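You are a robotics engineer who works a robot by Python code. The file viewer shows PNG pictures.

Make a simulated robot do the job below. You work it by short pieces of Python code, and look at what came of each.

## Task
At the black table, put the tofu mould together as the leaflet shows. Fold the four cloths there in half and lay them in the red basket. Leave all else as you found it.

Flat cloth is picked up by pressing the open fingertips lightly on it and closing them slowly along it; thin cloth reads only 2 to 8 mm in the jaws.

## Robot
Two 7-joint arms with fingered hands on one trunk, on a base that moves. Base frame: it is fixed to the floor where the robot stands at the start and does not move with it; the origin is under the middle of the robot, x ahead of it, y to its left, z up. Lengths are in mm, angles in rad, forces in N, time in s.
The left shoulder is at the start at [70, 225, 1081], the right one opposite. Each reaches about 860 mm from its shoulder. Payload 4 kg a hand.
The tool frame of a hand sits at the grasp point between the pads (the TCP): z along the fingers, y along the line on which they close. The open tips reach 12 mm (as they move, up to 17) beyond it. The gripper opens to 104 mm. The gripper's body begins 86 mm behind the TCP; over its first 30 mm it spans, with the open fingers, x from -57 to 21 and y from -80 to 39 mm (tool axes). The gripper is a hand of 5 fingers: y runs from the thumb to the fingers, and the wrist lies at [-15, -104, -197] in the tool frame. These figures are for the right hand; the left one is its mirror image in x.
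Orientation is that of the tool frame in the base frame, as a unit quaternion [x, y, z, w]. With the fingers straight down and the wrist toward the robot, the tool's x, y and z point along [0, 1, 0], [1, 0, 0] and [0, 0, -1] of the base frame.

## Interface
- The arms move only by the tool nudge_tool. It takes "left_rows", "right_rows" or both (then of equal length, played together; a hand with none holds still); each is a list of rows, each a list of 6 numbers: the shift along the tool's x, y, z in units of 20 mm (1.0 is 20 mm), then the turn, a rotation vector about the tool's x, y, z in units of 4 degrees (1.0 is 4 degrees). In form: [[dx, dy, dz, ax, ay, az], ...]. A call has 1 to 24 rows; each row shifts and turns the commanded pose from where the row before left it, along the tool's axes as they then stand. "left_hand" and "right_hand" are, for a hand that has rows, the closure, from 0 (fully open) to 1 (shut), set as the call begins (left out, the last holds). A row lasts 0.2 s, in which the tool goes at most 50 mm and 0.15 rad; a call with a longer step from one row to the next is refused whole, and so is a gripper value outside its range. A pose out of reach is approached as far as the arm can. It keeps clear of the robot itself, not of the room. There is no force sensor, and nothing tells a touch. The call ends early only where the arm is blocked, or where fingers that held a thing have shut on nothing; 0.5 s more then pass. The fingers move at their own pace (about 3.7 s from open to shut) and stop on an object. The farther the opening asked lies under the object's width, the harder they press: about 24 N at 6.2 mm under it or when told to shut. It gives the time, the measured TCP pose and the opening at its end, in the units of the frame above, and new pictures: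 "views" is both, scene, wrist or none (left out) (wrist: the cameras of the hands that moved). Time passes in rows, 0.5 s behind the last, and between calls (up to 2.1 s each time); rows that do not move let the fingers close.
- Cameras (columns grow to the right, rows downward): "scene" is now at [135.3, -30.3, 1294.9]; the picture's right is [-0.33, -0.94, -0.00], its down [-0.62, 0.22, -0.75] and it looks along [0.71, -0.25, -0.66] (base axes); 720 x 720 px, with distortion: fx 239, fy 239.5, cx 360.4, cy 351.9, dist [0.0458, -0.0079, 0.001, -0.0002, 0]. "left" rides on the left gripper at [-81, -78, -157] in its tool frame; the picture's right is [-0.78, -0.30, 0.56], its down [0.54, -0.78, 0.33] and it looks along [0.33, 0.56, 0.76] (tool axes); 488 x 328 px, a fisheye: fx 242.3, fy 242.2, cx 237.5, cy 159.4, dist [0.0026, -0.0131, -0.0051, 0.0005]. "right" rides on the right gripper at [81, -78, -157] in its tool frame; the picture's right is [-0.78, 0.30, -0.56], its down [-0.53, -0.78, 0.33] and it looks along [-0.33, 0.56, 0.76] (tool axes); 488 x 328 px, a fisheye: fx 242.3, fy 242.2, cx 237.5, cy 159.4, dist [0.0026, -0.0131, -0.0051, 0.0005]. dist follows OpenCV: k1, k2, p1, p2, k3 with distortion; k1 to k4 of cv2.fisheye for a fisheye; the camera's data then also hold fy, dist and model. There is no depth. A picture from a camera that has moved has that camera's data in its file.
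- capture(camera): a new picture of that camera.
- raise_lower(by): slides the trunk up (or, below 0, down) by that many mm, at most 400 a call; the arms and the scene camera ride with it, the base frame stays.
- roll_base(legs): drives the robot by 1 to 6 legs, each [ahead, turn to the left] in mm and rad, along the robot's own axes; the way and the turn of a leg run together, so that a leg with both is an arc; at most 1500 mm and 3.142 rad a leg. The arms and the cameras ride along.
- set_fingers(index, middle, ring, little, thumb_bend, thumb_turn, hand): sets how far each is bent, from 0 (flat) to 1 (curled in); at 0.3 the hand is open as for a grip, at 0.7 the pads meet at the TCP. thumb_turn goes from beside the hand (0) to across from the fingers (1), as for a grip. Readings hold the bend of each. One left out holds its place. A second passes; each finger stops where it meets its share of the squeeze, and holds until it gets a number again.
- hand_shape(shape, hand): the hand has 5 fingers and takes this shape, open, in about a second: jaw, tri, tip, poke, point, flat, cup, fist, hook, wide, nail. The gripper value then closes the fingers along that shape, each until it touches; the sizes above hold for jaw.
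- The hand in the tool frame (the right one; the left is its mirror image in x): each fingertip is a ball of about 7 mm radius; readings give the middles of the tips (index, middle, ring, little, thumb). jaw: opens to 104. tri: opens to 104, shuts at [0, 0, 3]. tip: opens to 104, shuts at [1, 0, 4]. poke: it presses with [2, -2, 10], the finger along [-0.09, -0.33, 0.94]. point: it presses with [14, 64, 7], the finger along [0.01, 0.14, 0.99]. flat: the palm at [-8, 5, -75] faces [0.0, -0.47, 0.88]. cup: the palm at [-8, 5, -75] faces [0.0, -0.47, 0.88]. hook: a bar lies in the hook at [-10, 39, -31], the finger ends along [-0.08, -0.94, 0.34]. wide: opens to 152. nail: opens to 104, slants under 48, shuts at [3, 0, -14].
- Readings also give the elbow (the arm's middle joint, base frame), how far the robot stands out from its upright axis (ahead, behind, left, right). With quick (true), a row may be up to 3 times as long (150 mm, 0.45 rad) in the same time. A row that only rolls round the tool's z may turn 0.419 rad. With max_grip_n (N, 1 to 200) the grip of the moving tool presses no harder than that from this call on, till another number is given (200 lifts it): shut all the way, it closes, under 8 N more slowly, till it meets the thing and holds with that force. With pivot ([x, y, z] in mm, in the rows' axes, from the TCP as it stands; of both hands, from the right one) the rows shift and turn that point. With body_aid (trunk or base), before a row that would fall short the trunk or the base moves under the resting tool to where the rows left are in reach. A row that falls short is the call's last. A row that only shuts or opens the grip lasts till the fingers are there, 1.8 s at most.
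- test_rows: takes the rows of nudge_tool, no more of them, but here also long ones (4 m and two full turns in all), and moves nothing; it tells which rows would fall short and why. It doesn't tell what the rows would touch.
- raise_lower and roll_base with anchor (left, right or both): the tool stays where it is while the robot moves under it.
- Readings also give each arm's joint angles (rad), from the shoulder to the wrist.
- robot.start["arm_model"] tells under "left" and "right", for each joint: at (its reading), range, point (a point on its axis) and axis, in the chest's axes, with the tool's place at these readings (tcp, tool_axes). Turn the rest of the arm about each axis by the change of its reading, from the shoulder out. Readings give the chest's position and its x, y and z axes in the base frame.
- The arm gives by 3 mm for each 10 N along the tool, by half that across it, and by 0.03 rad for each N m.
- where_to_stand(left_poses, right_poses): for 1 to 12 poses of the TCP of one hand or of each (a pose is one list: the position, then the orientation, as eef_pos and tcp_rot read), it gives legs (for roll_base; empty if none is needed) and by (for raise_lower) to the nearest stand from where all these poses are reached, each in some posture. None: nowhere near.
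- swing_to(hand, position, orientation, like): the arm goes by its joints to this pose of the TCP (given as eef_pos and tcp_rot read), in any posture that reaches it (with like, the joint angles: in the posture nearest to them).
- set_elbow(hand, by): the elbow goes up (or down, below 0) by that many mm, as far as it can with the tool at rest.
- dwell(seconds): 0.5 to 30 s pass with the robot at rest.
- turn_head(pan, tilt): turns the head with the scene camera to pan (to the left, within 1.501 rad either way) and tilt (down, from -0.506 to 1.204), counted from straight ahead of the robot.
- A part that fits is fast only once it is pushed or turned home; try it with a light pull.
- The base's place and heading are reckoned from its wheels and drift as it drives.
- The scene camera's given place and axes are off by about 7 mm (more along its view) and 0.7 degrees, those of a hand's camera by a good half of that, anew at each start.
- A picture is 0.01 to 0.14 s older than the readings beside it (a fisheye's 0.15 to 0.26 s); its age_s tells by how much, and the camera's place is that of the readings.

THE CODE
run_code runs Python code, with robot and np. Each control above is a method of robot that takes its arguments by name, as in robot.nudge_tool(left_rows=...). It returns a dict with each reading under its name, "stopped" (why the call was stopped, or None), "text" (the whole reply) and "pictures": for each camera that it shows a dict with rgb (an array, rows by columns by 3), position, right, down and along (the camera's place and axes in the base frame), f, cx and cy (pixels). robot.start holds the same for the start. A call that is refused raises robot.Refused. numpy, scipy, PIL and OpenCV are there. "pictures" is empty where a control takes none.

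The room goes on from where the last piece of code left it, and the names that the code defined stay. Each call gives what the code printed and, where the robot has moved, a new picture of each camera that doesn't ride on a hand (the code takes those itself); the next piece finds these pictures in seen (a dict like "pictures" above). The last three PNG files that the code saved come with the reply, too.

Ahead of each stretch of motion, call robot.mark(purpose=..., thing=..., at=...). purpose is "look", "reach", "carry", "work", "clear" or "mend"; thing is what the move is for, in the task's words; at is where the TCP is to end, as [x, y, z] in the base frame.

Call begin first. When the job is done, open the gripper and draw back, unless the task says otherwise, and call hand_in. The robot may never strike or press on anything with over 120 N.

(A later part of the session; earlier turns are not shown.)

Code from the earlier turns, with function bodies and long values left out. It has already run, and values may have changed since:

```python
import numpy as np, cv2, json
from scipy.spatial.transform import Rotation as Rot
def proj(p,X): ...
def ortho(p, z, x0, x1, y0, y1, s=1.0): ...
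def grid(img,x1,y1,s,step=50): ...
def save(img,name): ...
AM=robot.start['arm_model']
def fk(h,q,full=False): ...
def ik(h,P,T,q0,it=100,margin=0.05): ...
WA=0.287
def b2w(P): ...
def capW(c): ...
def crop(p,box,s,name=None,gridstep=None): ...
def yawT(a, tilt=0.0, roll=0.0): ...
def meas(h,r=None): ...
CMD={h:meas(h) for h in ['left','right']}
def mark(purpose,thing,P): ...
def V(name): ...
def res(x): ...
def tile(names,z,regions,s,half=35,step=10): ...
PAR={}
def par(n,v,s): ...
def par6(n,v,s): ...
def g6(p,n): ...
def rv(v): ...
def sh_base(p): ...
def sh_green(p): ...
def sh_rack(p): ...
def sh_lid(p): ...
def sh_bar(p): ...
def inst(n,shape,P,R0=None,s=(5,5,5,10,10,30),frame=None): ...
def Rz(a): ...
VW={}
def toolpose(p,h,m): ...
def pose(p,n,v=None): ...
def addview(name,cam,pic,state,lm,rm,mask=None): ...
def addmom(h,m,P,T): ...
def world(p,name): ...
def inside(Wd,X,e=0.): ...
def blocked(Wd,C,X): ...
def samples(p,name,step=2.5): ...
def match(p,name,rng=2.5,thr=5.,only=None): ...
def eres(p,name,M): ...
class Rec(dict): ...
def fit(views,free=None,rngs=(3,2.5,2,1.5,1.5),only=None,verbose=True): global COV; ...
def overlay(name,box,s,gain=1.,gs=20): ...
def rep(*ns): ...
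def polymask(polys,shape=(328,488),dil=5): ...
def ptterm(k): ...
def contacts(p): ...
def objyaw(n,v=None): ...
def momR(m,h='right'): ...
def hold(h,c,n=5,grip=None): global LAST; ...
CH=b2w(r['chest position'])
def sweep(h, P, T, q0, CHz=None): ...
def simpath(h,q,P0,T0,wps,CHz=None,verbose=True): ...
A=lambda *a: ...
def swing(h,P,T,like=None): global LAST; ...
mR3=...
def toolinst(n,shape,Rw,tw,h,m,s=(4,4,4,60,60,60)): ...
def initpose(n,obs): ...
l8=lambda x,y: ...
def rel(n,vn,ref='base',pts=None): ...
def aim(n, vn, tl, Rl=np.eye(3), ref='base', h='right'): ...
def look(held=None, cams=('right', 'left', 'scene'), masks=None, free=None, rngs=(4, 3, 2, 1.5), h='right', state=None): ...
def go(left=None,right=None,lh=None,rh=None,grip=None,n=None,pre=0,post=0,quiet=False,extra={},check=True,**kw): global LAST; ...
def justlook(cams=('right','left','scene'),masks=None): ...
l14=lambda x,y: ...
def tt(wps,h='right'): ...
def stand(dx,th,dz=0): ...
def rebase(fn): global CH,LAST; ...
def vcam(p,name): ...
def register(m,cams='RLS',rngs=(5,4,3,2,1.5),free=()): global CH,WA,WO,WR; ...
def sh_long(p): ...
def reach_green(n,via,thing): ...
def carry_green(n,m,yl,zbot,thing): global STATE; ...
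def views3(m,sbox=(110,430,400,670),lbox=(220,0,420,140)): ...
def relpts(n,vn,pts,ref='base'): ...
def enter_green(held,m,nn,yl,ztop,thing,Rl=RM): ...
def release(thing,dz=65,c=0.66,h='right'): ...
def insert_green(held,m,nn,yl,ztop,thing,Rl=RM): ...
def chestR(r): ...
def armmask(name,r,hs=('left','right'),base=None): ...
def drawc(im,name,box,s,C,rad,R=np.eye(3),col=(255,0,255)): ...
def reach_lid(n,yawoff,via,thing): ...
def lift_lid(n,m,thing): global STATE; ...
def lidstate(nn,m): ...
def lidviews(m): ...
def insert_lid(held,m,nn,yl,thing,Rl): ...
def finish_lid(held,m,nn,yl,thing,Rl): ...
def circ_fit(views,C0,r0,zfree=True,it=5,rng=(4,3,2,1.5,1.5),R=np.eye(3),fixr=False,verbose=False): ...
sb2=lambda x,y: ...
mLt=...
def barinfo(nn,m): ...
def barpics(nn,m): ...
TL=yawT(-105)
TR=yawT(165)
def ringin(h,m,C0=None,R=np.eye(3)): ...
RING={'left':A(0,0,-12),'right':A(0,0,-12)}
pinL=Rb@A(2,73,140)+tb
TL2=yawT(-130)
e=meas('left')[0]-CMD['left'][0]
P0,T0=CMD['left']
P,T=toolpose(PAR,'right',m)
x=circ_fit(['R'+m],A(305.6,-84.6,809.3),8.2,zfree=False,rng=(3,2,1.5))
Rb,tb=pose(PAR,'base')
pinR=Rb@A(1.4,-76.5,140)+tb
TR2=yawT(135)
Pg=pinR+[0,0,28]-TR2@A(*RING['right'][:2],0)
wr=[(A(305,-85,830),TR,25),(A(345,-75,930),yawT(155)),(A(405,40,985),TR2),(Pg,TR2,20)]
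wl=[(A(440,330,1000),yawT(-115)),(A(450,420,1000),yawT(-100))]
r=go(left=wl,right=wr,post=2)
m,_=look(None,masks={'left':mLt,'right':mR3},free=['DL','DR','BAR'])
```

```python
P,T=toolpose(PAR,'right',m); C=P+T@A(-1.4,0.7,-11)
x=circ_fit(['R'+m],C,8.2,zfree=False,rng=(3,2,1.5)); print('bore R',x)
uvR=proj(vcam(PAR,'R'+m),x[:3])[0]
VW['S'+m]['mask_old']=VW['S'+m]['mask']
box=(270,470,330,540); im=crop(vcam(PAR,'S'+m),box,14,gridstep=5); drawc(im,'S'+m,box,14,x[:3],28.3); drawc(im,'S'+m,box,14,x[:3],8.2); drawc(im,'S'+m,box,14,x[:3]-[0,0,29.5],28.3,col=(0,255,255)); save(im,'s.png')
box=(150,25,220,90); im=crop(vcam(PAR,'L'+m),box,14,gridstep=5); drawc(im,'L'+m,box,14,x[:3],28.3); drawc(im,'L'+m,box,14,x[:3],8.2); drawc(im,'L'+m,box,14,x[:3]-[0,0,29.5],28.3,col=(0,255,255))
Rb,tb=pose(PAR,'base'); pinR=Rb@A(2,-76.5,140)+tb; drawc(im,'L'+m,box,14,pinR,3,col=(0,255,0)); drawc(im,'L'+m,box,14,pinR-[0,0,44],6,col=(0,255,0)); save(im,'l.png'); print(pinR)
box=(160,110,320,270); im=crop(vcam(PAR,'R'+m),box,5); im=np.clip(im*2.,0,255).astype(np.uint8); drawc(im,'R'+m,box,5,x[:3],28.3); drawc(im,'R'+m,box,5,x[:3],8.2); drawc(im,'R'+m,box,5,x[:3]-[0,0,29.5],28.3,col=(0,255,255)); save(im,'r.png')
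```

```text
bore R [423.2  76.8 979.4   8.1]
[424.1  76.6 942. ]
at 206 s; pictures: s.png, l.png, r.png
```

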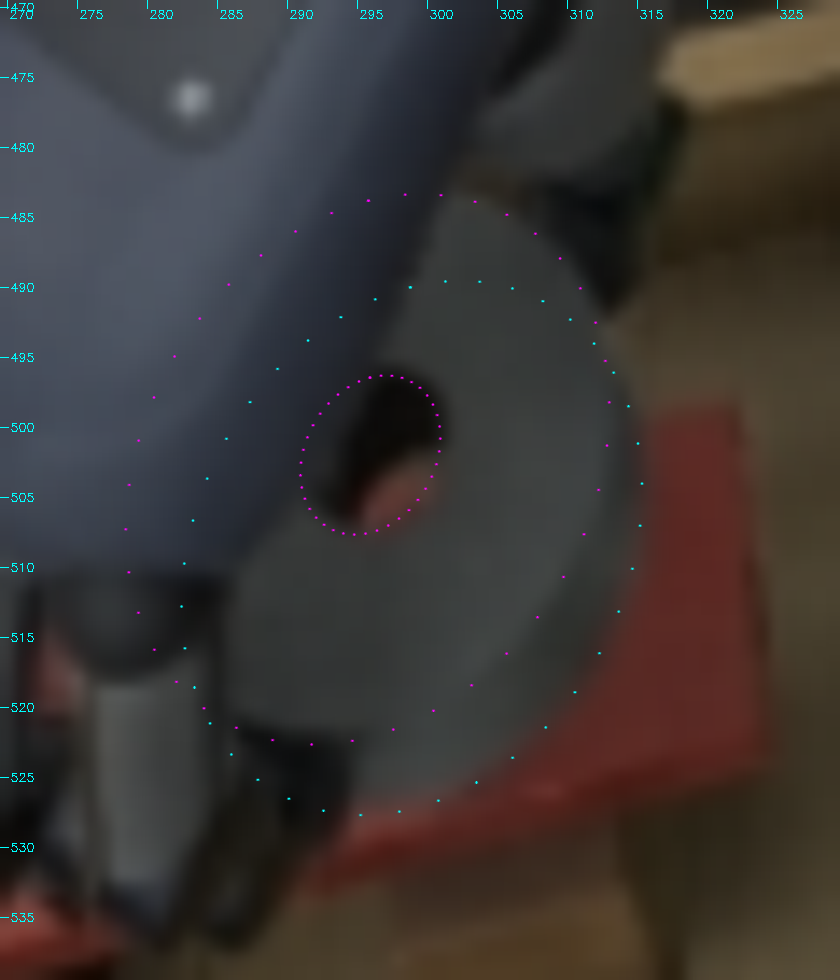

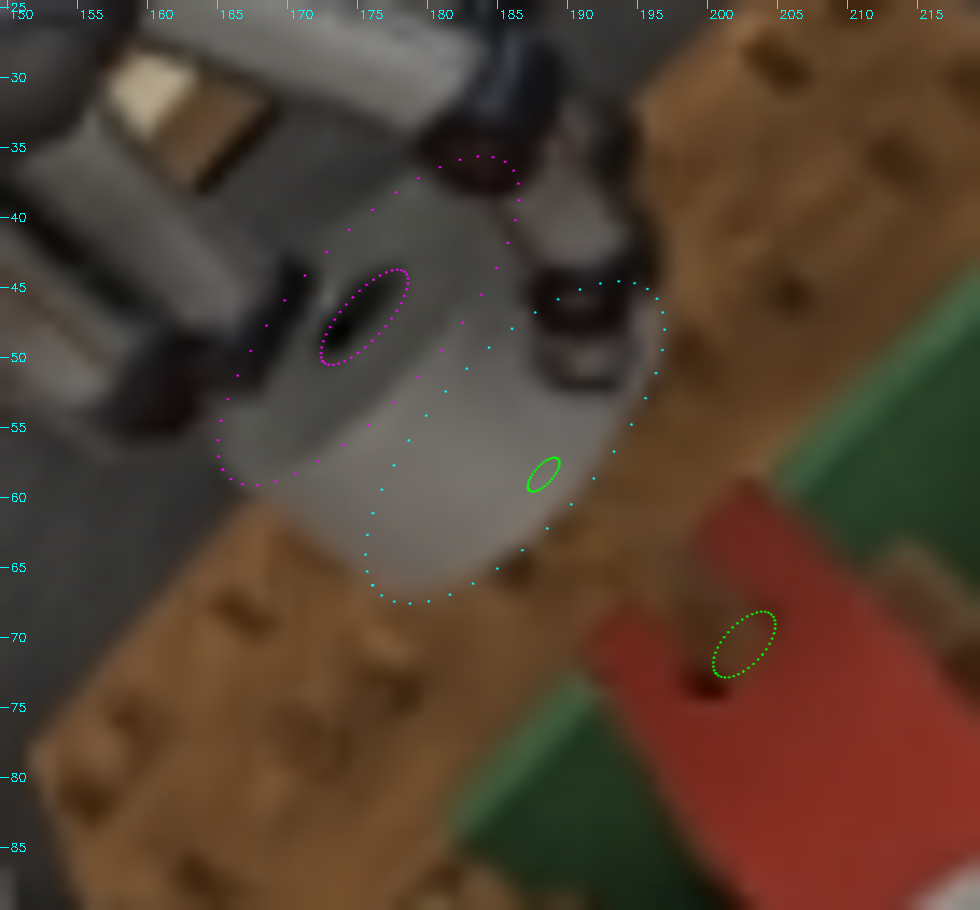

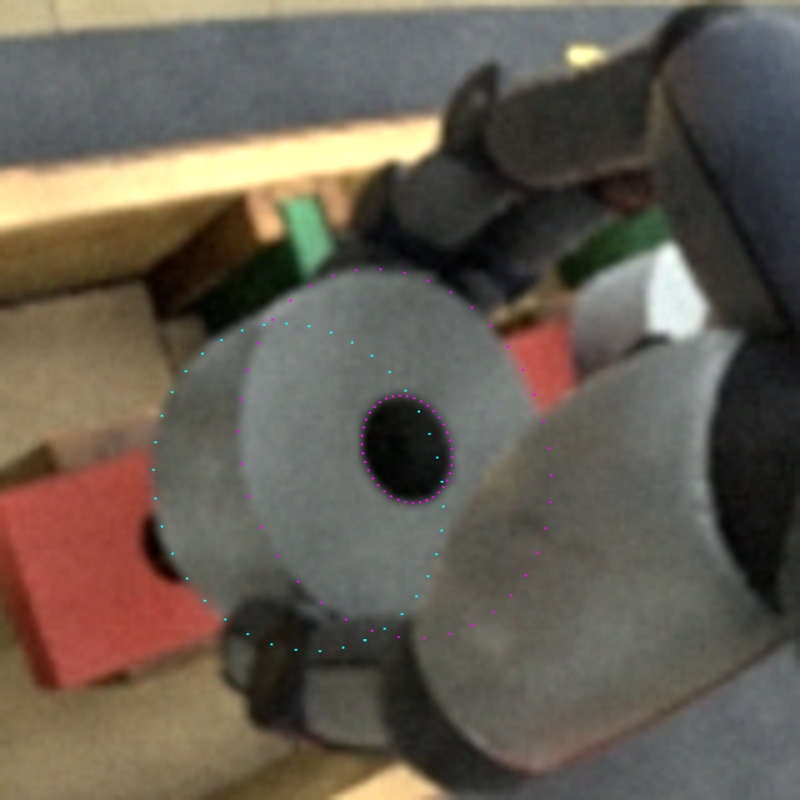

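```python
P0,T0=CMD['right']
r=go(right=[(P0+[0.4,0,-20],T0,10)])
e=meas('right')[0]-CMD['right'][0]; print(r['right_fingertips'])
m=justlook(masks={'left':mLt,'right':mR3}); P,T=toolpose(PAR,'right',m); x=circ_fit(['R'+m],P+T@A(-1.4,0.7,-11),8.2,zfree=False,rng=(3,2,1.5)); d=T.T@(x[:3]-P); print(d)
if e[2]<1.0 and np.hypot(d[0]+1.2,d[1]-.8)<2.5:
    r=go(right=[(A(P0[0]+.4,P0[1],916.5),T0,14)],post=1); print(r['right_fingertips'])
    m=justlook(masks={'left':mLt,'right':mR3})
save(crop(vcam(PAR,'R'+m),(160,110,320,270),5),'r.png'); save(crop(vcam(PAR,'L'+m),(140,20,300,150),6),'l.png')
```

```text
t 206.7 stopped None
right P [423.8  75.2 949.7] err [ 0.4  0.2 -0.3] rot err(deg,W) [-0.03, 0.11, 0.09] open 44.4 q [1.26, 0.46, -1.52, 2.04, 1.72, -1.12, -0.77] elbow [ 524. -298. 1139.]
[[9.6, 29.3, 4.5], [-8.3, 29.4, 3.7], [-25.3, -5.3, -65.8], [-37.2, -6.1, -70.0], [1.0, -32.7, 3.8]]
[ -1.6   0.9 -11. ]
t 207.8 stopped None
right P [423.8  75.2 916.6] err [0.4 0.2 0.1] rot err(deg,W) [0.11, 0.03, 0.09] open 44.4 q [1.2, 0.46, -1.56, 2.0, 1.66, -1.09, -0.81] elbow [ 517. -298. 1121.]
[[9.6, 29.3, 4.5], [-8.3, 29.4, 3.7], [-25.3, -5.3, -65.8], [-37.2, -6.1, -70.0], [1.0, -32.7, 3.8]]
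at 208 s; pictures: scene, r.png, l.png
```

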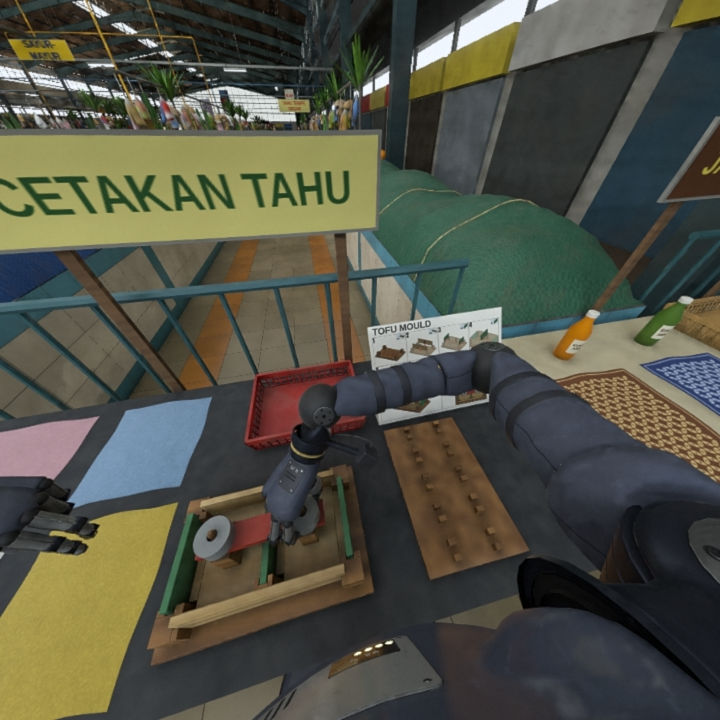

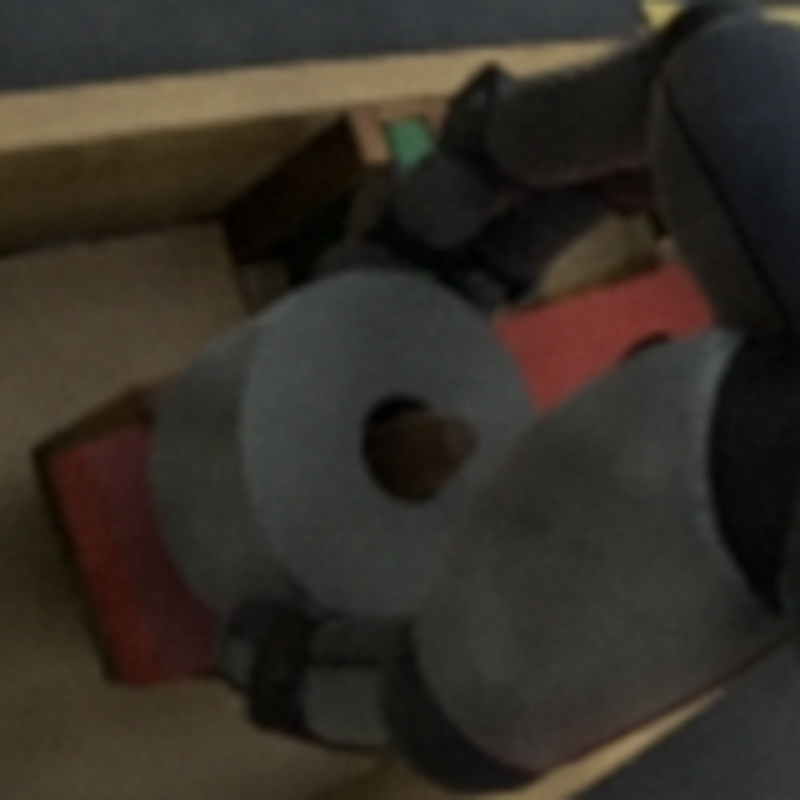

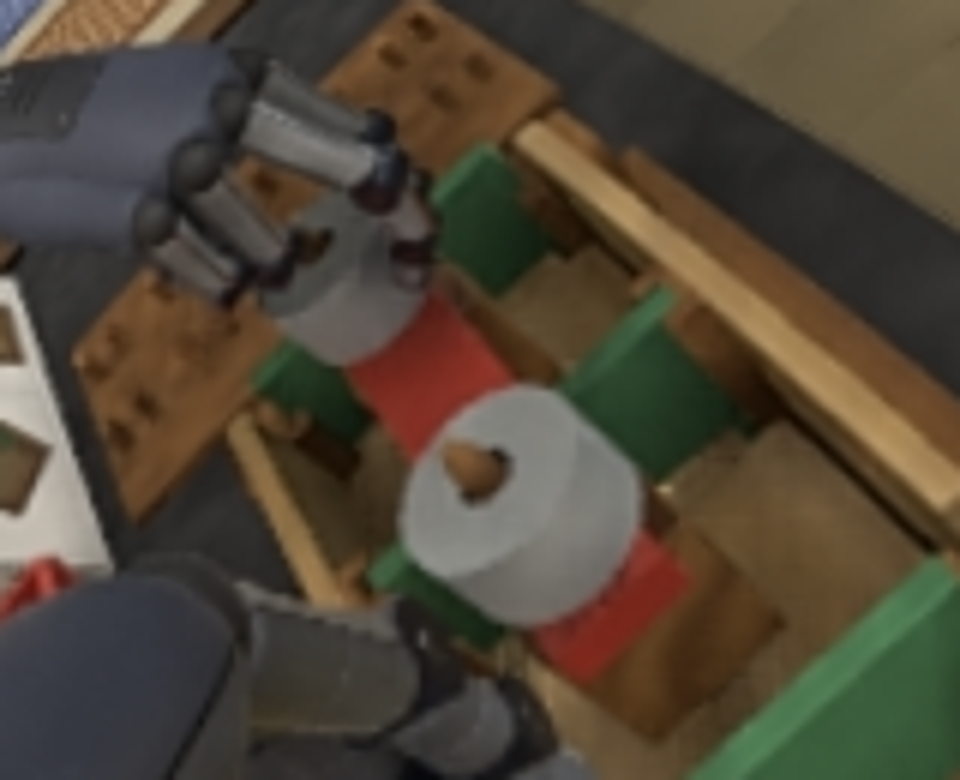

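```python
P0,T0=CMD['right']; mark("clear","grey ring",P0+[0,0,80])
r=go(right=[(P0+[0,0,14],T0,7),(P0+[0,0,80],T0)],rh=0.25,pre=4,grip=200,post=1)
m=justlook(masks={'left':mLt,'right':mR3})
save(crop(vcam(PAR,'R'+m),(0,0,488,328),2),'r.png'); save(crop(vcam(PAR,'L'+m),(0,0,488,328),2),'l.png')
```

```text
t 210.9 stopped None
right P [423.   74.9 995.8] err [-0.4 -0.1 -0.7] rot err(deg,W) [0.0, 0.0, 0.09] open 79.2 q [1.34, 0.46, -1.46, 2.07, 1.8, -1.17, -0.71] elbow [ 530. -297. 1163.]
at 211 s; pictures: scene, r.png, l.png
```

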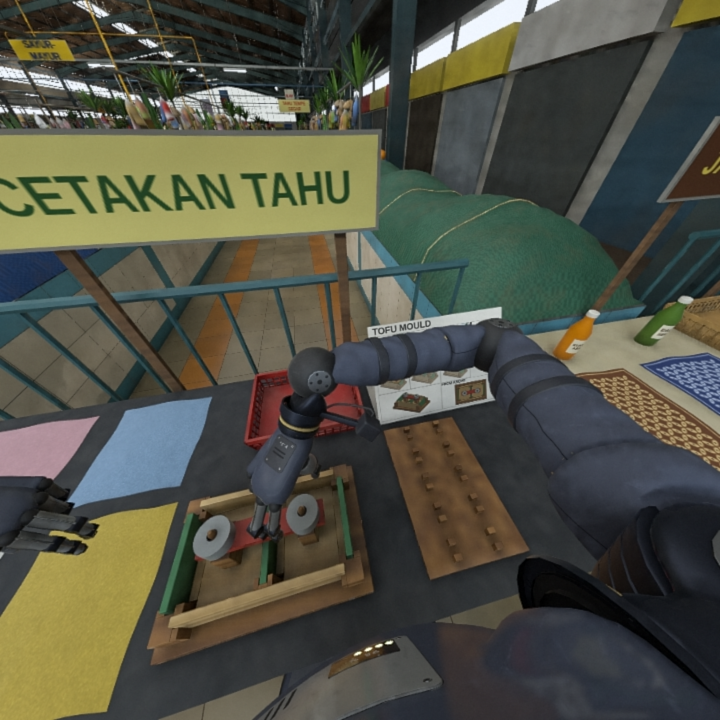

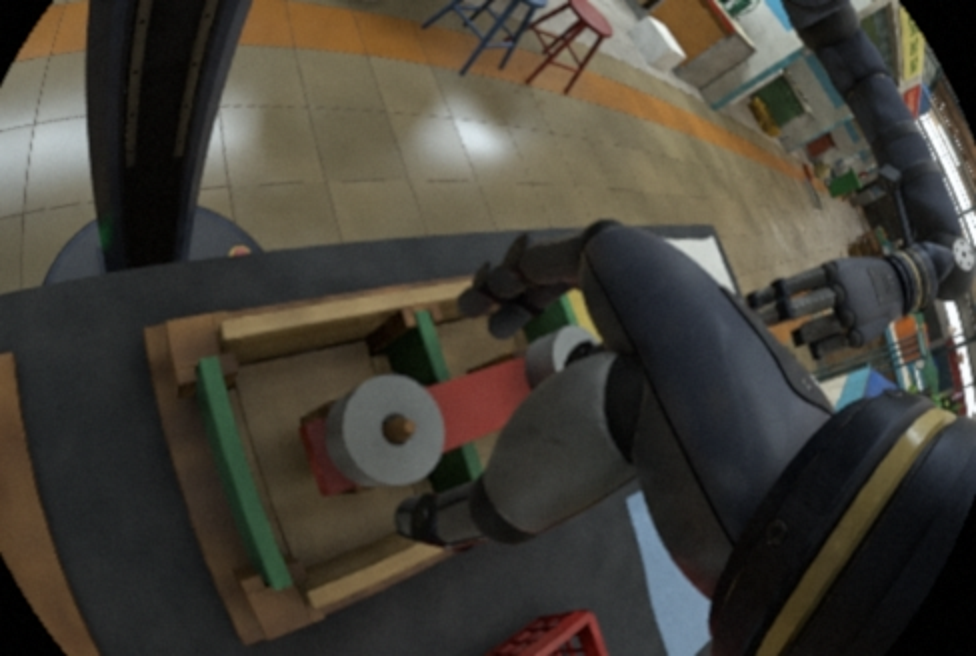

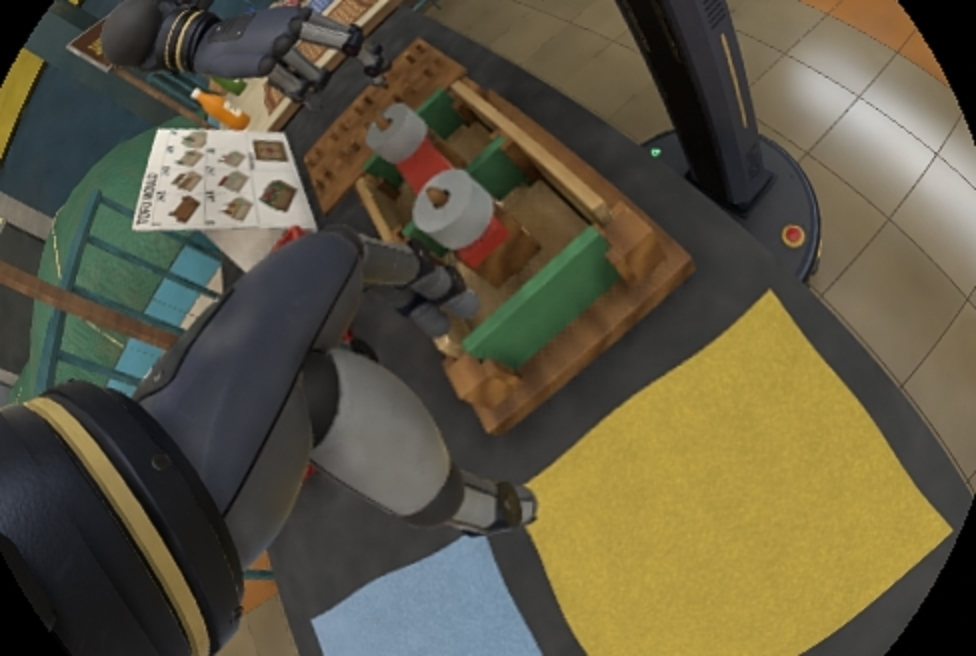

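```python
mark("look","cloths",meas('left')[0])
r=robot.turn_head(pan=0.35,tilt=0.85); LAST=dict(r)
m=justlook(masks={'left':mLt,'right':mR3})
fit(['L'+m,'S'+m,'R'+m],free=['n_left_'+m,'n_right_'+m,'n_S'+m],rngs=(4,3,2,1.5)); rep('n_S'+m)
save(grid(ortho(vcam(PAR,'S'+m),781,200,950,-150,1100,0.9),950,1100,0.9),'s.png')
save(grid(ortho(vcam(PAR,'L'+m),781,200,950,-150,1100,0.9),950,1100,0.9),'l.png')
```

```text
{'L75': (1109, 0.2), 'S75': (923, 0.27), 'R75': (1061, 0.3)}

 n_S75 [-0.7  0.1 -0.3 -0.9 -1.1  0.4] +- [0.3 0.3 0.3 0.5 0.5 0.5]
at 212 s; pictures: scene, s.png, l.png
```

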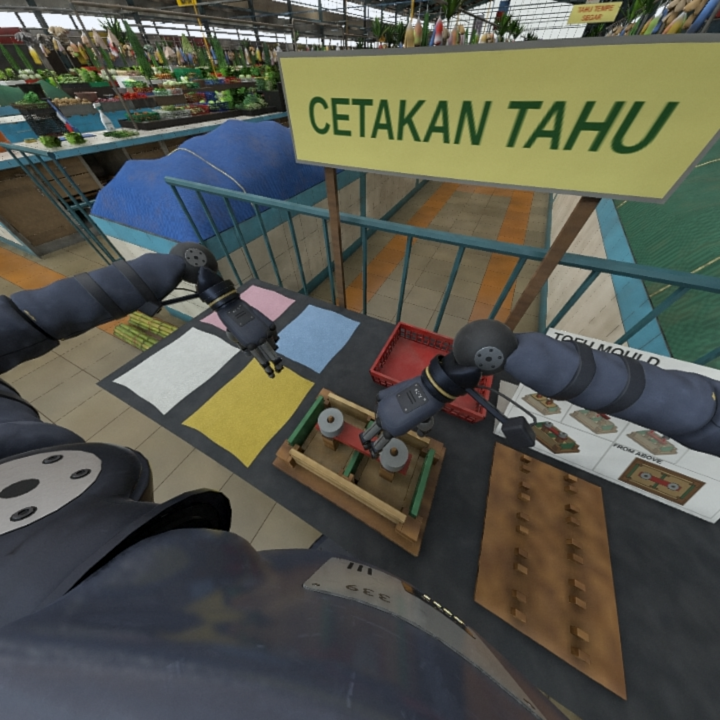

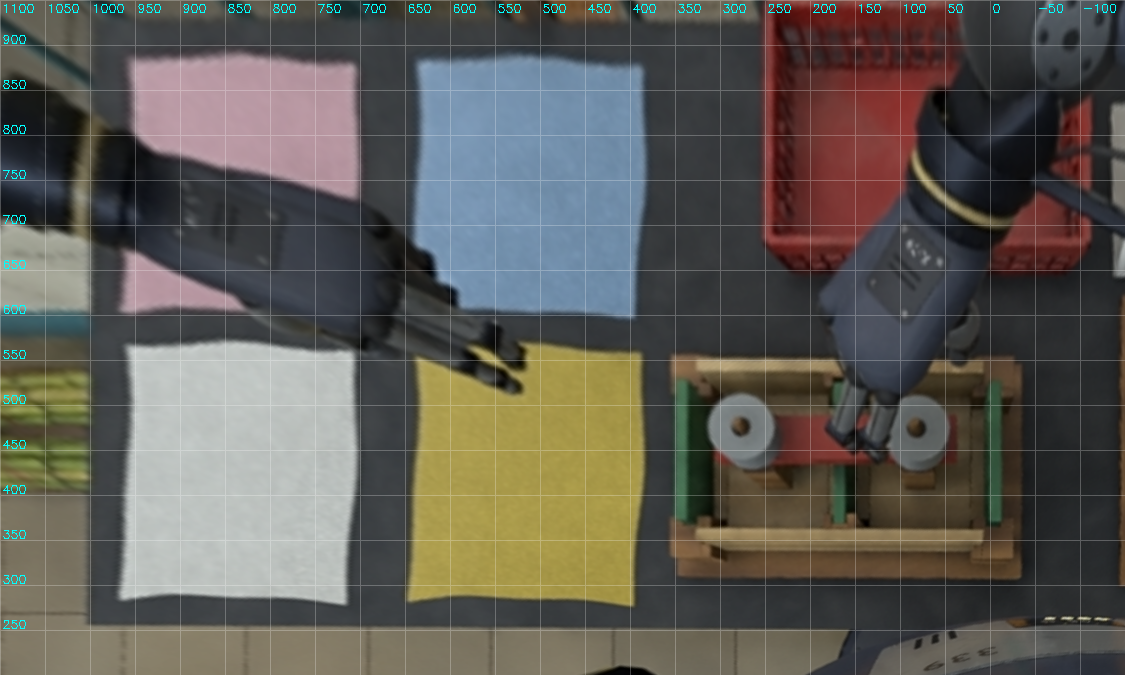

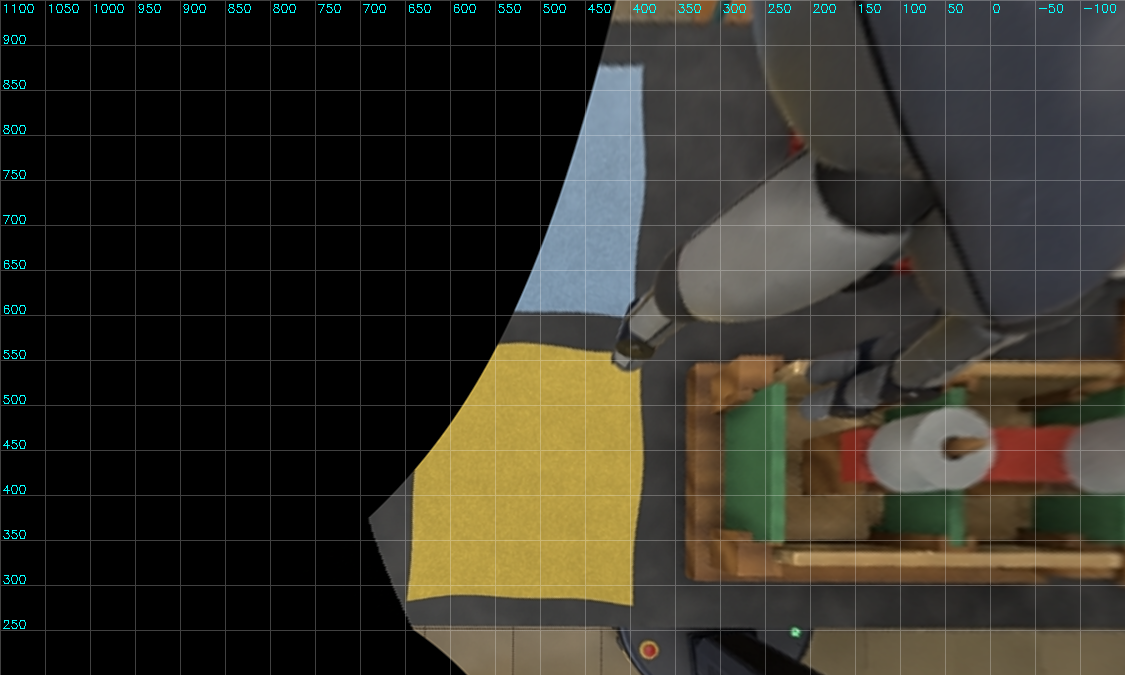

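```python
Rz=lambda d: Rot.from_euler('z',d,degrees=True).as_matrix()
QN={'left':np.array(AM['left']['at']),'right':np.array(AM['right']['at'])}; print(QN)
def bestq(h,P,T,st,q0=None,n=25):
    R=Rz(st[2]); Pc=R.T@(P-A(st[0],st[1],st[3])); Tc=R.T@T
    rg=np.array(AM[h]['range']); mid=rg.mean(1); half=(rg[:,1]-rg[:,0])/2
    q,e=ik(h,Pc,Tc,QN[h] if q0 is None else q0,100,0.02)
    for _ in range(n):
        p,t,pts,axs=fk(h,q,True); J=np.vstack([np.cross(axs,p-pts).T/300,axs.T]); nv=np.linalg.svd(J)[2][-1]
        gq=-((q-mid)/half)**5/half; q=q+nv*np.clip(nv@gq*.5,-.06,.06); q,e=ik(h,Pc,Tc,q,15,0.02)
    pts=fk(h,q,True)[2]
    return q,e,(half-np.abs(q-mid)).min(),pts[3],pts[5]
SEP=105; ROLL=10
def HT(h,tilt=0.,yaw=0.,roll=ROLL): return yawT(yaw,tilt,roll if h=='right' else -roll)
print(HT('right',20)@A(-15,-104,-197),HT('right',0)@A(81,-78,-157),HT('left',0)@A(-81,-78,-157),HT('right',20)[:,2])
```

```text
{'left': array([ 1.5,  0.4, -1.2,  1.7,  1. , -1.7,  1.1]), 'right': array([-0.1,  2.5, -0.6,  2.2, -0.4,  0.1,  2.7])}
[-32.3 -49.  215.4] [-78.   52.5 168.7] [-78.  -52.5 168.7] [-0.3  0.2 -0.9]
at 212 s; pictures: none, as the robot has not moved
```

```python
QN['right']=QN['left'].copy()
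CL={'yellow':(423,517),'blue':(742,515),'white':(424,836),'pink':(743,835)}
def poses_for(n):
    if n=='basket': return [(850,66,920,-35),(800,66,850,-25),(750,66,805,-15)]
    x,y=CL[n]; return [(x,y,791,0),(x+(60 if x<500 else 0),y,930,0 if x<500 else -10)]
def score(n,st,verbose=False):
    w=9
    for x,y,z,tl in poses_for(n):
        for h,s in (('left',1),('right',-1)):
            q,e,mg,el,wr=bestq(h,A(x,y+s*SEP,z),HT(h,tl),st,n=10)
            if e>2e-3: mg=-e
            w=min(w,mg)
            if verbose: print(n,h,(x,z),np.round(q,2).tolist(),'e %.3f mg %.2f'%(e,mg),'elbow',el.round(),'wrist',wr.round())
    return w
for cz in (1100,1180):
  for yb in (290,400,500):
    for n in ('basket','blue','yellow','pink','white'):
        print(cz,yb,n,[round(float(score(n,(120,yb,hd,cz))),2) for hd in (-45,-30,-15,0,15,30,45)])
```

```text
1100 290 basket [-0.38, 0.48, 0.66, 0.4, -0.13, -1.06, -1.45]
1100 290 blue [-1.33, -0.93, -0.04, 0.41, 0.51, 0.42, -0.14]
1100 290 yellow [-0.69, -0.26, -0.1, -0.06, 0.1, 0.04, -0.26]
1100 290 pink [-2.72, -2.39, -1.86, -1.39, -0.84, -0.4, -0.64]
1100 290 white [-1.67, -1.59, -1.49, -1.2, -0.74, -0.11, 0.16]
1100 400 basket [-0.26, -0.02, 0.45, -0.08, -0.96, -1.4, -1.89]
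1100 400 blue [-1.0, -0.22, 0.34, 0.65, 0.56, 0.35, -0.31]
1100 400 yellow [-0.52, -0.58, -0.68, -0.44, -0.16, -0.47, -0.82]
1100 400 pink [-2.23, -1.86, -1.28, -3.68, -0.01, -0.17, -0.43]
1100 400 white [-1.27, -1.17, -0.88, -0.51, -0.02, 0.12, 0.14]
1100 500 basket [-0.56, -0.26, -0.06, -1.09, -1.33, -1.96, -2.31]
1100 500 blue [-0.65, 0.19, 0.44, 0.67, 0.46, 0.25, -0.5]
1100 500 yellow [-0.71, -1.17, -0.75, -0.37, -0.59, -1.14, -0.82]
1100 500 pink [-1.79, -1.37, -0.99, -0.02, 0.45, 0.3, -0.25]
1100 500 white [-0.93, -0.71, -0.33, 0.05, 0.11, 0.13, 0.11]
1180 290 basket [-0.39, 0.37, 0.76, 0.36, -0.29, -0.74, -1.42]
1180 290 blue [-1.36, -0.7, -0.22, 0.37, 0.59, 0.44, -0.25]
1180 290 yellow [-0.46, -0.2, -0.07, 0.05, 0.09, -0.01, -0.23]
1180 290 pink [-2.71, -2.52, -1.84, -1.55, -0.84, -0.49, -0.74]
1180 290 white [-1.5, -1.68, -1.58, -1.2, -0.79, -0.17, 0.2]
1180 400 basket [-0.34, -0.13, 0.41, -0.29, -0.8, -1.35, -1.91]
1180 400 blue [-0.8, -0.38, 0.3, 0.68, 0.6, 0.36, -0.67]
1180 400 yellow [-0.37, -0.61, -0.59, -0.25, -0.13, -0.45, -0.94]
1180 400 pink [-2.26, -1.82, -1.29, -1.2, -0.5, -0.26, -0.52]
1180 400 white [-1.17, -1.29, -0.93, -0.46, 0.03, 0.18, 0.07]
1180 500 basket [-0.54, -0.35, -0.5, -1.23, -1.33, -1.89, -2.29]
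1180 500 blue [-0.52, 0.13, 0.48, 0.7, 0.49, 0.19, -0.47]
1180 500 yellow [-0.92, -1.21, -0.64, -0.21, -0.52, -1.41, -1.1]
1180 500 pink [-1.85, -1.3, -0.76, -0.27, 0.4, -0.08, -0.33]
1180 500 white [-0.95, -0.74, -0.32, 0.1, 0.16, 0.05, 0.02]
at 212 s; pictures: none, as the robot has not moved
```

```python
score('yellow',(120,290,0,1230),True); score('white',(120,430,30,1230),True); score('basket',(120,290,0,1230),True); score('pink',(170,430,20,1230),True)
for cz in (1230,1300):
  for xb,yb in ((120,290),(160,290),(160,350),(170,430),(60,350)):
    for n in ('basket','blue','yellow','pink','white'):
        print(cz,xb,yb,n,[round(float(score(n,(xb,yb,hd,cz))),2) for hd in (-20,-10,0,10,20,30,40)])
```

```text
yellow left (423, 791) [0.44, 1.57, -1.53, 2.22, -0.34, -0.54, 1.94] e 0.000 mg 0.29 elbow [ 80. 555. -19.] wrist [ 199.  381. -247.]
yellow right (423, 791) [0.68, 0.07, -1.74, 1.89, -0.01, -1.68, 1.85] e 0.000 mg 0.33 elbow [ 275. -228. -259.] wrist [ 199.   73. -247.]
yellow left (483, 930) [0.77, 1.76, -1.32, 2.41, 0.67, -0.59, 1.2] e 0.000 mg 0.11 elbow [ 43. 553.  35.] wrist [ 259.  381. -108.]
yellow right (483, 930) [1.22, 0.02, -1.69, 2.04, 0.54, -1.75, 2.01] e 0.000 mg 0.26 elbow [ 379. -213. -116.] wrist [ 259.   73. -108.]
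white left (424, 791) [0.83, 1.08, -1.34, 1.56, 1.52, -0.51, -0.16] e 0.000 mg 0.95 elbow [ 201.  507. -113.] wrist [ 453.  385. -247.]
white right (424, 791) [0.8, -0.04, -1.62, 1.57, 0.17, -1.78, 2.15] e 0.000 mg 0.22 elbow [ 305. -192. -230.] wrist [ 299.  118. -247.]
white left (484, 930) [1.02, 1.04, -1.15, 1.64, 1.46, -0.88, 0.02] e 0.000 mg 0.88 elbow [231. 500. -89.] wrist [ 505.  355. -108.]
white right (484, 930) [1.28, 0.05, -1.64, 1.78, 0.66, -1.84, 2.25] e 0.000 mg 0.17 elbow [ 386. -220.  -97.] wrist [ 351.   88. -108.]
basket left (850, 920) [1.07, -0.08, -1.43, 0.93, -0.24, -0.85, 1.67] e 0.000 mg 0.32 elbow [ 359.  179. -154.] wrist [ 535.  -70. -213.]
basket right (850, 920) [0.83, 0.87, -1.05, 1.3, 0.11, -0.23, 1.24] e 0.000 mg 1.21 elbow [ 244. -465. -145.] wrist [ 535. -378. -213.]
basket left (800, 850) [0.99, -0.06, -1.46, 0.99, -0.12, -0.9, 1.62] e 0.000 mg 0.35 elbow [ 345.  187. -179.] wrist [ 504.  -70. -250.]
basket right (800, 850) [0.79, 0.92, -1.17, 1.35, 0.24, -0.27, 1.2] e 0.000 mg 1.16 elbow [ 229. -476. -145.] wrist [ 504. -378. -250.]
basket left (750, 805) [0.94, -0.03, -1.48, 1.07, 0.04, -0.96, 1.56] e 0.000 mg 0.37 elbow [ 337.  196. -192.] wrist [ 479.  -70. -267.]
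basket right (750, 805) [0.8, 0.97, -1.27, 1.42, 0.47, -0.34, 1.08] e 0.000 mg 1.10 elbow [ 219. -486. -137.] wrist [ 480. -378. -267.]
pink left (743, 791) [1.04, 0.44, -1.08, 0.51, 1.63, -0.75, -0.56] e 0.000 mg 0.47 elbow [ 338.  351. -147.] wrist [ 632.  365. -247.]
pink right (743, 791) [1.02, -0.12, -1.45, 0.85, 0.37, -1.12, 1.63] e 0.000 mg 0.28 elbow [ 348. -166. -169.] wrist [ 526.   76. -247.]
pink left (743, 930) [1.1, 0.76, -1.11, 1.09, 1.52, -0.72, -0.18] e 0.000 mg 1.06 elbow [ 298.  439. -106.] wrist [ 602.  376. -129.]
pink right (743, 930) [1.21, -0.01, -1.47, 1.24, 0.36, -1.43, 1.71] e 0.000 mg 0.39 elbow [ 379. -201. -115.] wrist [ 496.   86. -129.]
1230 120 290 basket [0.71, 0.59, 0.32, -0.04, -0.57, -0.84, -1.13]
1230 120 290 blue [-0.5, -0.03, 0.32, 0.58, 0.62, 0.27, -0.19]
1230 120 290 yellow [0.05, 0.05, 0.11, 0.18, 0.1, 0.09, -0.03]
1230 120 290 pink [-2.4, -2.1, -1.62, -1.08, -0.66, -0.57, -0.7]
1230 120 290 white [-1.66, -1.45, -1.24, -1.0, -0.68, -0.25, 0.14]
1230 160 290 basket [0.74, 0.64, 0.4, 0.14, -0.4, -0.63, -1.03]
1230 160 290 blue [-0.37, 0.14, 0.39, 0.6, 0.52, 0.48, 0.1]
1230 160 290 yellow [-0.06, -0.08, -0.01, 0.09, 0.09, 0.02, -0.07]
1230 160 290 pink [-2.26, -2.01, -1.74, -1.17, -0.79, -0.45, -0.6]
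1230 160 290 white [-1.57, -1.44, -1.22, -1.01, -0.73, -0.36, 0.08]
1230 160 350 basket [0.69, 0.46, 0.2, -0.3, -0.57, -0.94, -1.37]
1230 160 350 blue [0.08, 0.33, 0.57, 0.62, 0.53, 0.39, 0.18]
1230 160 350 yellow [-0.4, -0.37, -0.24, -0.05, -0.01, -0.17, -0.32]
1230 160 350 pink [-2.01, -1.68, -1.47, -0.76, -0.2, -0.28, -0.47]
1230 160 350 white [-1.26, -1.08, -0.81, -0.58, -0.26, 0.08, 0.14]
1230 170 430 basket [0.44, 0.18, -0.39, -0.61, -0.94, -1.39, -1.74]
1230 170 430 blue [0.31, 0.41, 0.55, 0.51, 0.37, 0.24, 0.14]
1230 170 430 yellow [-0.89, -0.71, -0.45, -0.2, -0.37, -0.49, -0.66]
1230 170 430 pink [-1.19, -0.9, -0.55, -0.19, 0.28, -0.12, -0.27]
1230 170 430 white [-0.8, -0.59, -0.31, 0.02, 0.15, 0.13, 0.07]
1230 60 350 basket [-0.25, 0.23, -0.55, -1.04, -1.45, -1.75, -2.02]
1230 60 350 blue [-0.55, -0.34, 0.35, 0.66, -0.01, -0.23, -0.42]
1230 60 350 yellow [0.03, 0.09, 0.18, 0.29, 0.18, 0.05, -0.15]
1230 60 350 pink [-2.24, -1.78, -1.25, -0.82, -0.49, -0.5, -0.82]
1230 60 350 white [-1.39, -1.11, -0.86, -0.52, -0.07, 0.2, 0.26]
1300 120 290 basket [0.44, 0.51, 0.22, -0.59, -1.04, -1.32, -1.64]
1300 120 290 blue [-1.05, -0.62, 0.19, 0.49, 0.4, -0.18, -0.37]
1300 120 290 yellow [0.17, 0.18, 0.23, 0.24, 0.16, 0.09, 0.04]
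1300 120 290 pink [-2.51, -2.11, -1.51, -1.11, -0.7, -0.7, -0.85]
1300 120 290 white [-1.62, -1.54, -1.41, -1.22, -0.97, -0.48, -0.02]
1300 160 290 basket [0.73, 0.57, 0.33, 0.04, -0.78, -1.15, -1.42]
1300 160 290 blue [-0.8, -0.02, 0.31, 0.56, 0.64, 0.36, -0.19]
1300 160 290 yellow [0.13, 0.12, 0.15, 0.14, 0.06, -0.0, -0.01]
1300 160 290 pink [-2.33, -2.13, -1.7, -1.34, -0.62, -0.48, -0.73]
1300 160 290 white [-1.52, -1.43, -1.35, -1.2, -0.98, -0.55, -0.05]
1300 160 350 basket [0.58, 0.38, 0.09, -0.73, -1.12, -1.41, -1.65]
1300 160 350 blue [-0.19, 0.25, 0.5, 0.73, 0.65, 0.38, -0.1]
1300 160 350 yellow [-0.05, -0.03, 0.05, 0.13, 0.06, -0.03, -0.05]
1300 160 350 pink [-2.05, -1.81, -1.44, -0.99, -0.54, -0.46, -0.61]
1300 160 350 white [-1.18, -1.04, -0.93, -0.67, -0.37, 0.04, 0.19]
1300 170 430 basket [0.32, 0.04, -0.83, -1.19, -1.5, -1.73, -1.89]
1300 170 430 blue [0.25, 0.5, 0.66, 0.63, 0.49, 0.34, -0.22]
1300 170 430 yellow [-0.3, -0.24, -0.1, 0.04, -0.09, -0.21, -0.3]
1300 170 430 pink [-1.35, -1.42, -1.06, -0.64, -0.1, -0.26, -0.41]
1300 170 430 white [-0.68, -0.5, -0.24, 0.03, 0.14, 0.13, 0.06]
1300 60 350 basket [-0.39, -0.17, -0.56, -0.97, -1.46, -1.81, -2.07]
1300 60 350 blue [-0.76, -0.32, -0.01, 0.26, -0.23, -0.28, -0.38]
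1300 60 350 yellow [0.16, 0.21, 0.29, 0.4, 0.29, 0.18, 0.07]
1300 60 350 pink [-2.28, -1.83, -1.28, -0.87, -0.63, -0.78, -0.94]
1300 60 350 white [-1.4, -1.28, -1.08, -0.47, -0.27, 0.14, 0.34]
at 212 s; pictures: none, as the robot has not moved
```

```python
def baseW():
    o=LAST['robot x, y, heading']; p=b2w([o[0],o[1],0]); return p[0],p[1],o[2]-WA
bx,by,bh=baseW(); print(bx,by,np.degrees(bh))
tx,ty,th=118,292,np.radians(1.0)
a=np.arctan2(ty-by,tx-bx); d=np.hypot(ty-by,tx-bx)
legs=[[0,float(a-bh)],[float(d),0],[0,float(th-a)]]; print(legs)
mark("reach","cloths",A(423,622,1000))
r=rebase(lambda: robot.roll_base(legs=legs)); print(r['time_s'],baseW())
m=justlook(masks={'left':mLt,'right':mR3})
save(overlay('S'+m,(250,250,720,620),2.2),'s.png')
```

```text
125.01928040671372 9.232478896772957 6.682629577171685
[[0, 1.478980844060767], [282.85462925024234, 0], [0, -1.5781614403536262]]
None [378.7, -524.3, 0.349] [ 113.   285.4 1230.1]
221.9 (np.float64(113.1824302774158), np.float64(287.2998429994605), np.float64(0.06263388881280235))
at 222 s; pictures: scene, s.png
```

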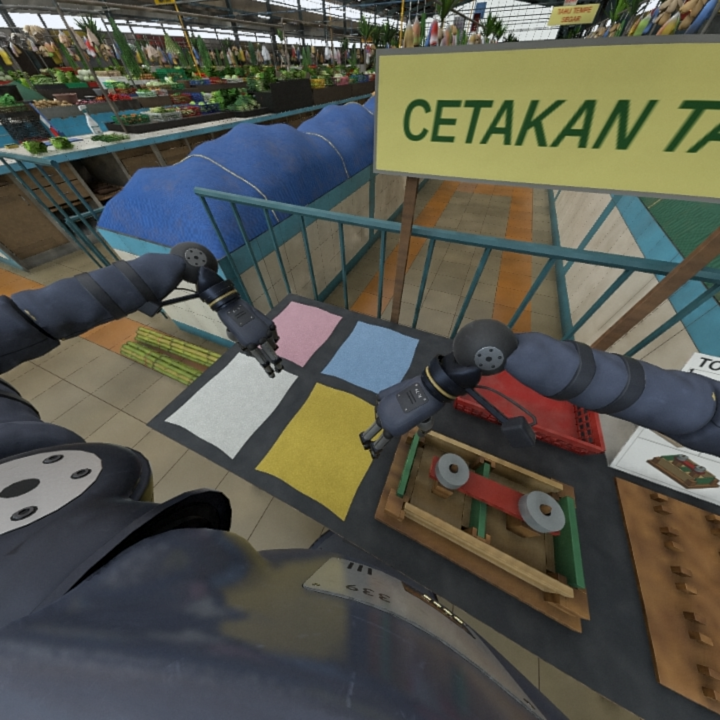

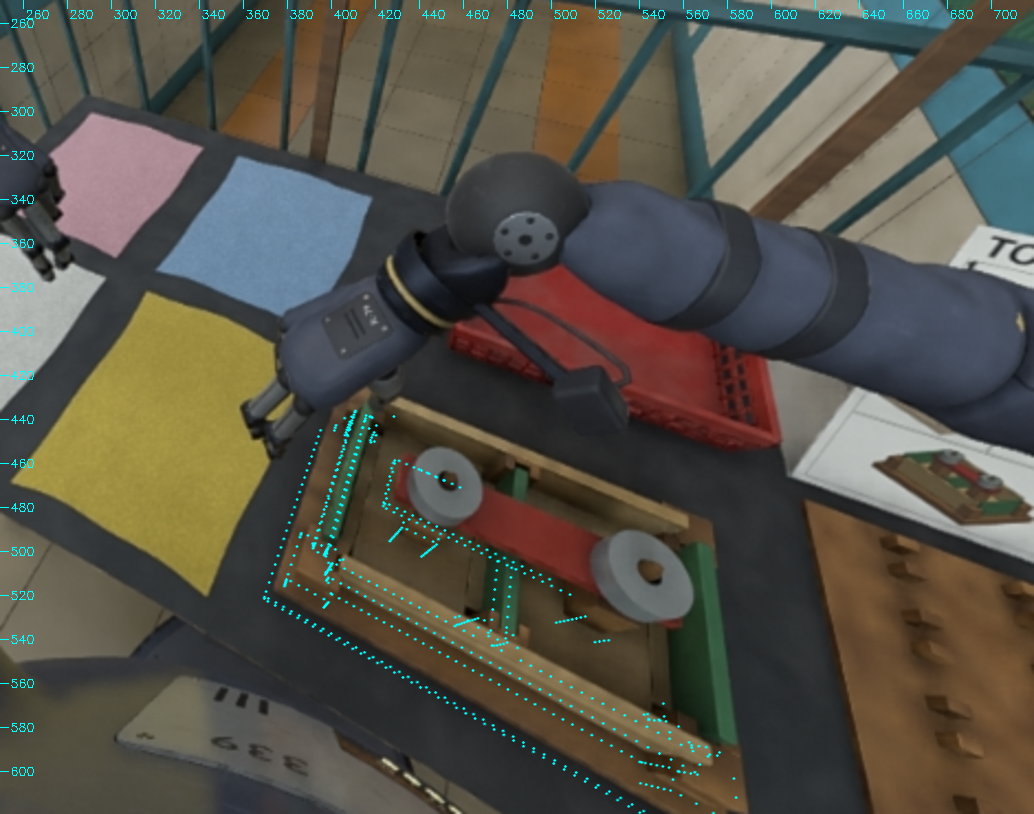

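```python
register(m,cams='RLS',rngs=(10,8,6,4,3,2,1.5))
m=justlook(masks={'left':mLt,'right':mR3}); print(baseW(),CH)
save(overlay('S'+m,(350,380,720,700),2.6),'s.png')
save(grid(ortho(vcam(PAR,'S'+m),781,200,950,-150,1100,0.9),950,1100,0.9),'l.png')
save(overlay('R'+m,(0,0,488,328),2),'r.png')
```

```text
{'R76': (851, 0.46), 'L76': (689, 0.31), 'S76': (612, 0.45)}
{'R76': (864, 0.24), 'L76': (689, 0.27), 'S76': (606, 0.28)}
odo.x=-9.09(0.37) odo.y=4.89(0.47) odo.c=2.75(0.89) 
 n_right_76 [ 0.3 -0.4 -0.9  0.1 -0.1  0.7] +- [0.4 0.4 0.3 1.2 1.1 1. ] 
 n_left_76 [-0.  -0.2 -0.1  0.8  0.1 -0. ] +- [0.4 0.5 0.4 0.8 1.2 0.9] 
 n_S76 [-0.4  0.2  0.1 -0.3 -0.7  0.7] +- [0.3 0.3 0.3 0.6 0.6 0.7] 
(np.float64(104.08837001840021), np.float64(292.1903723433563), np.float64(0.0653809238085804)) [ 103.9  290.3 1230.1]
at 222 s; pictures: s.png, l.png, r.png
```

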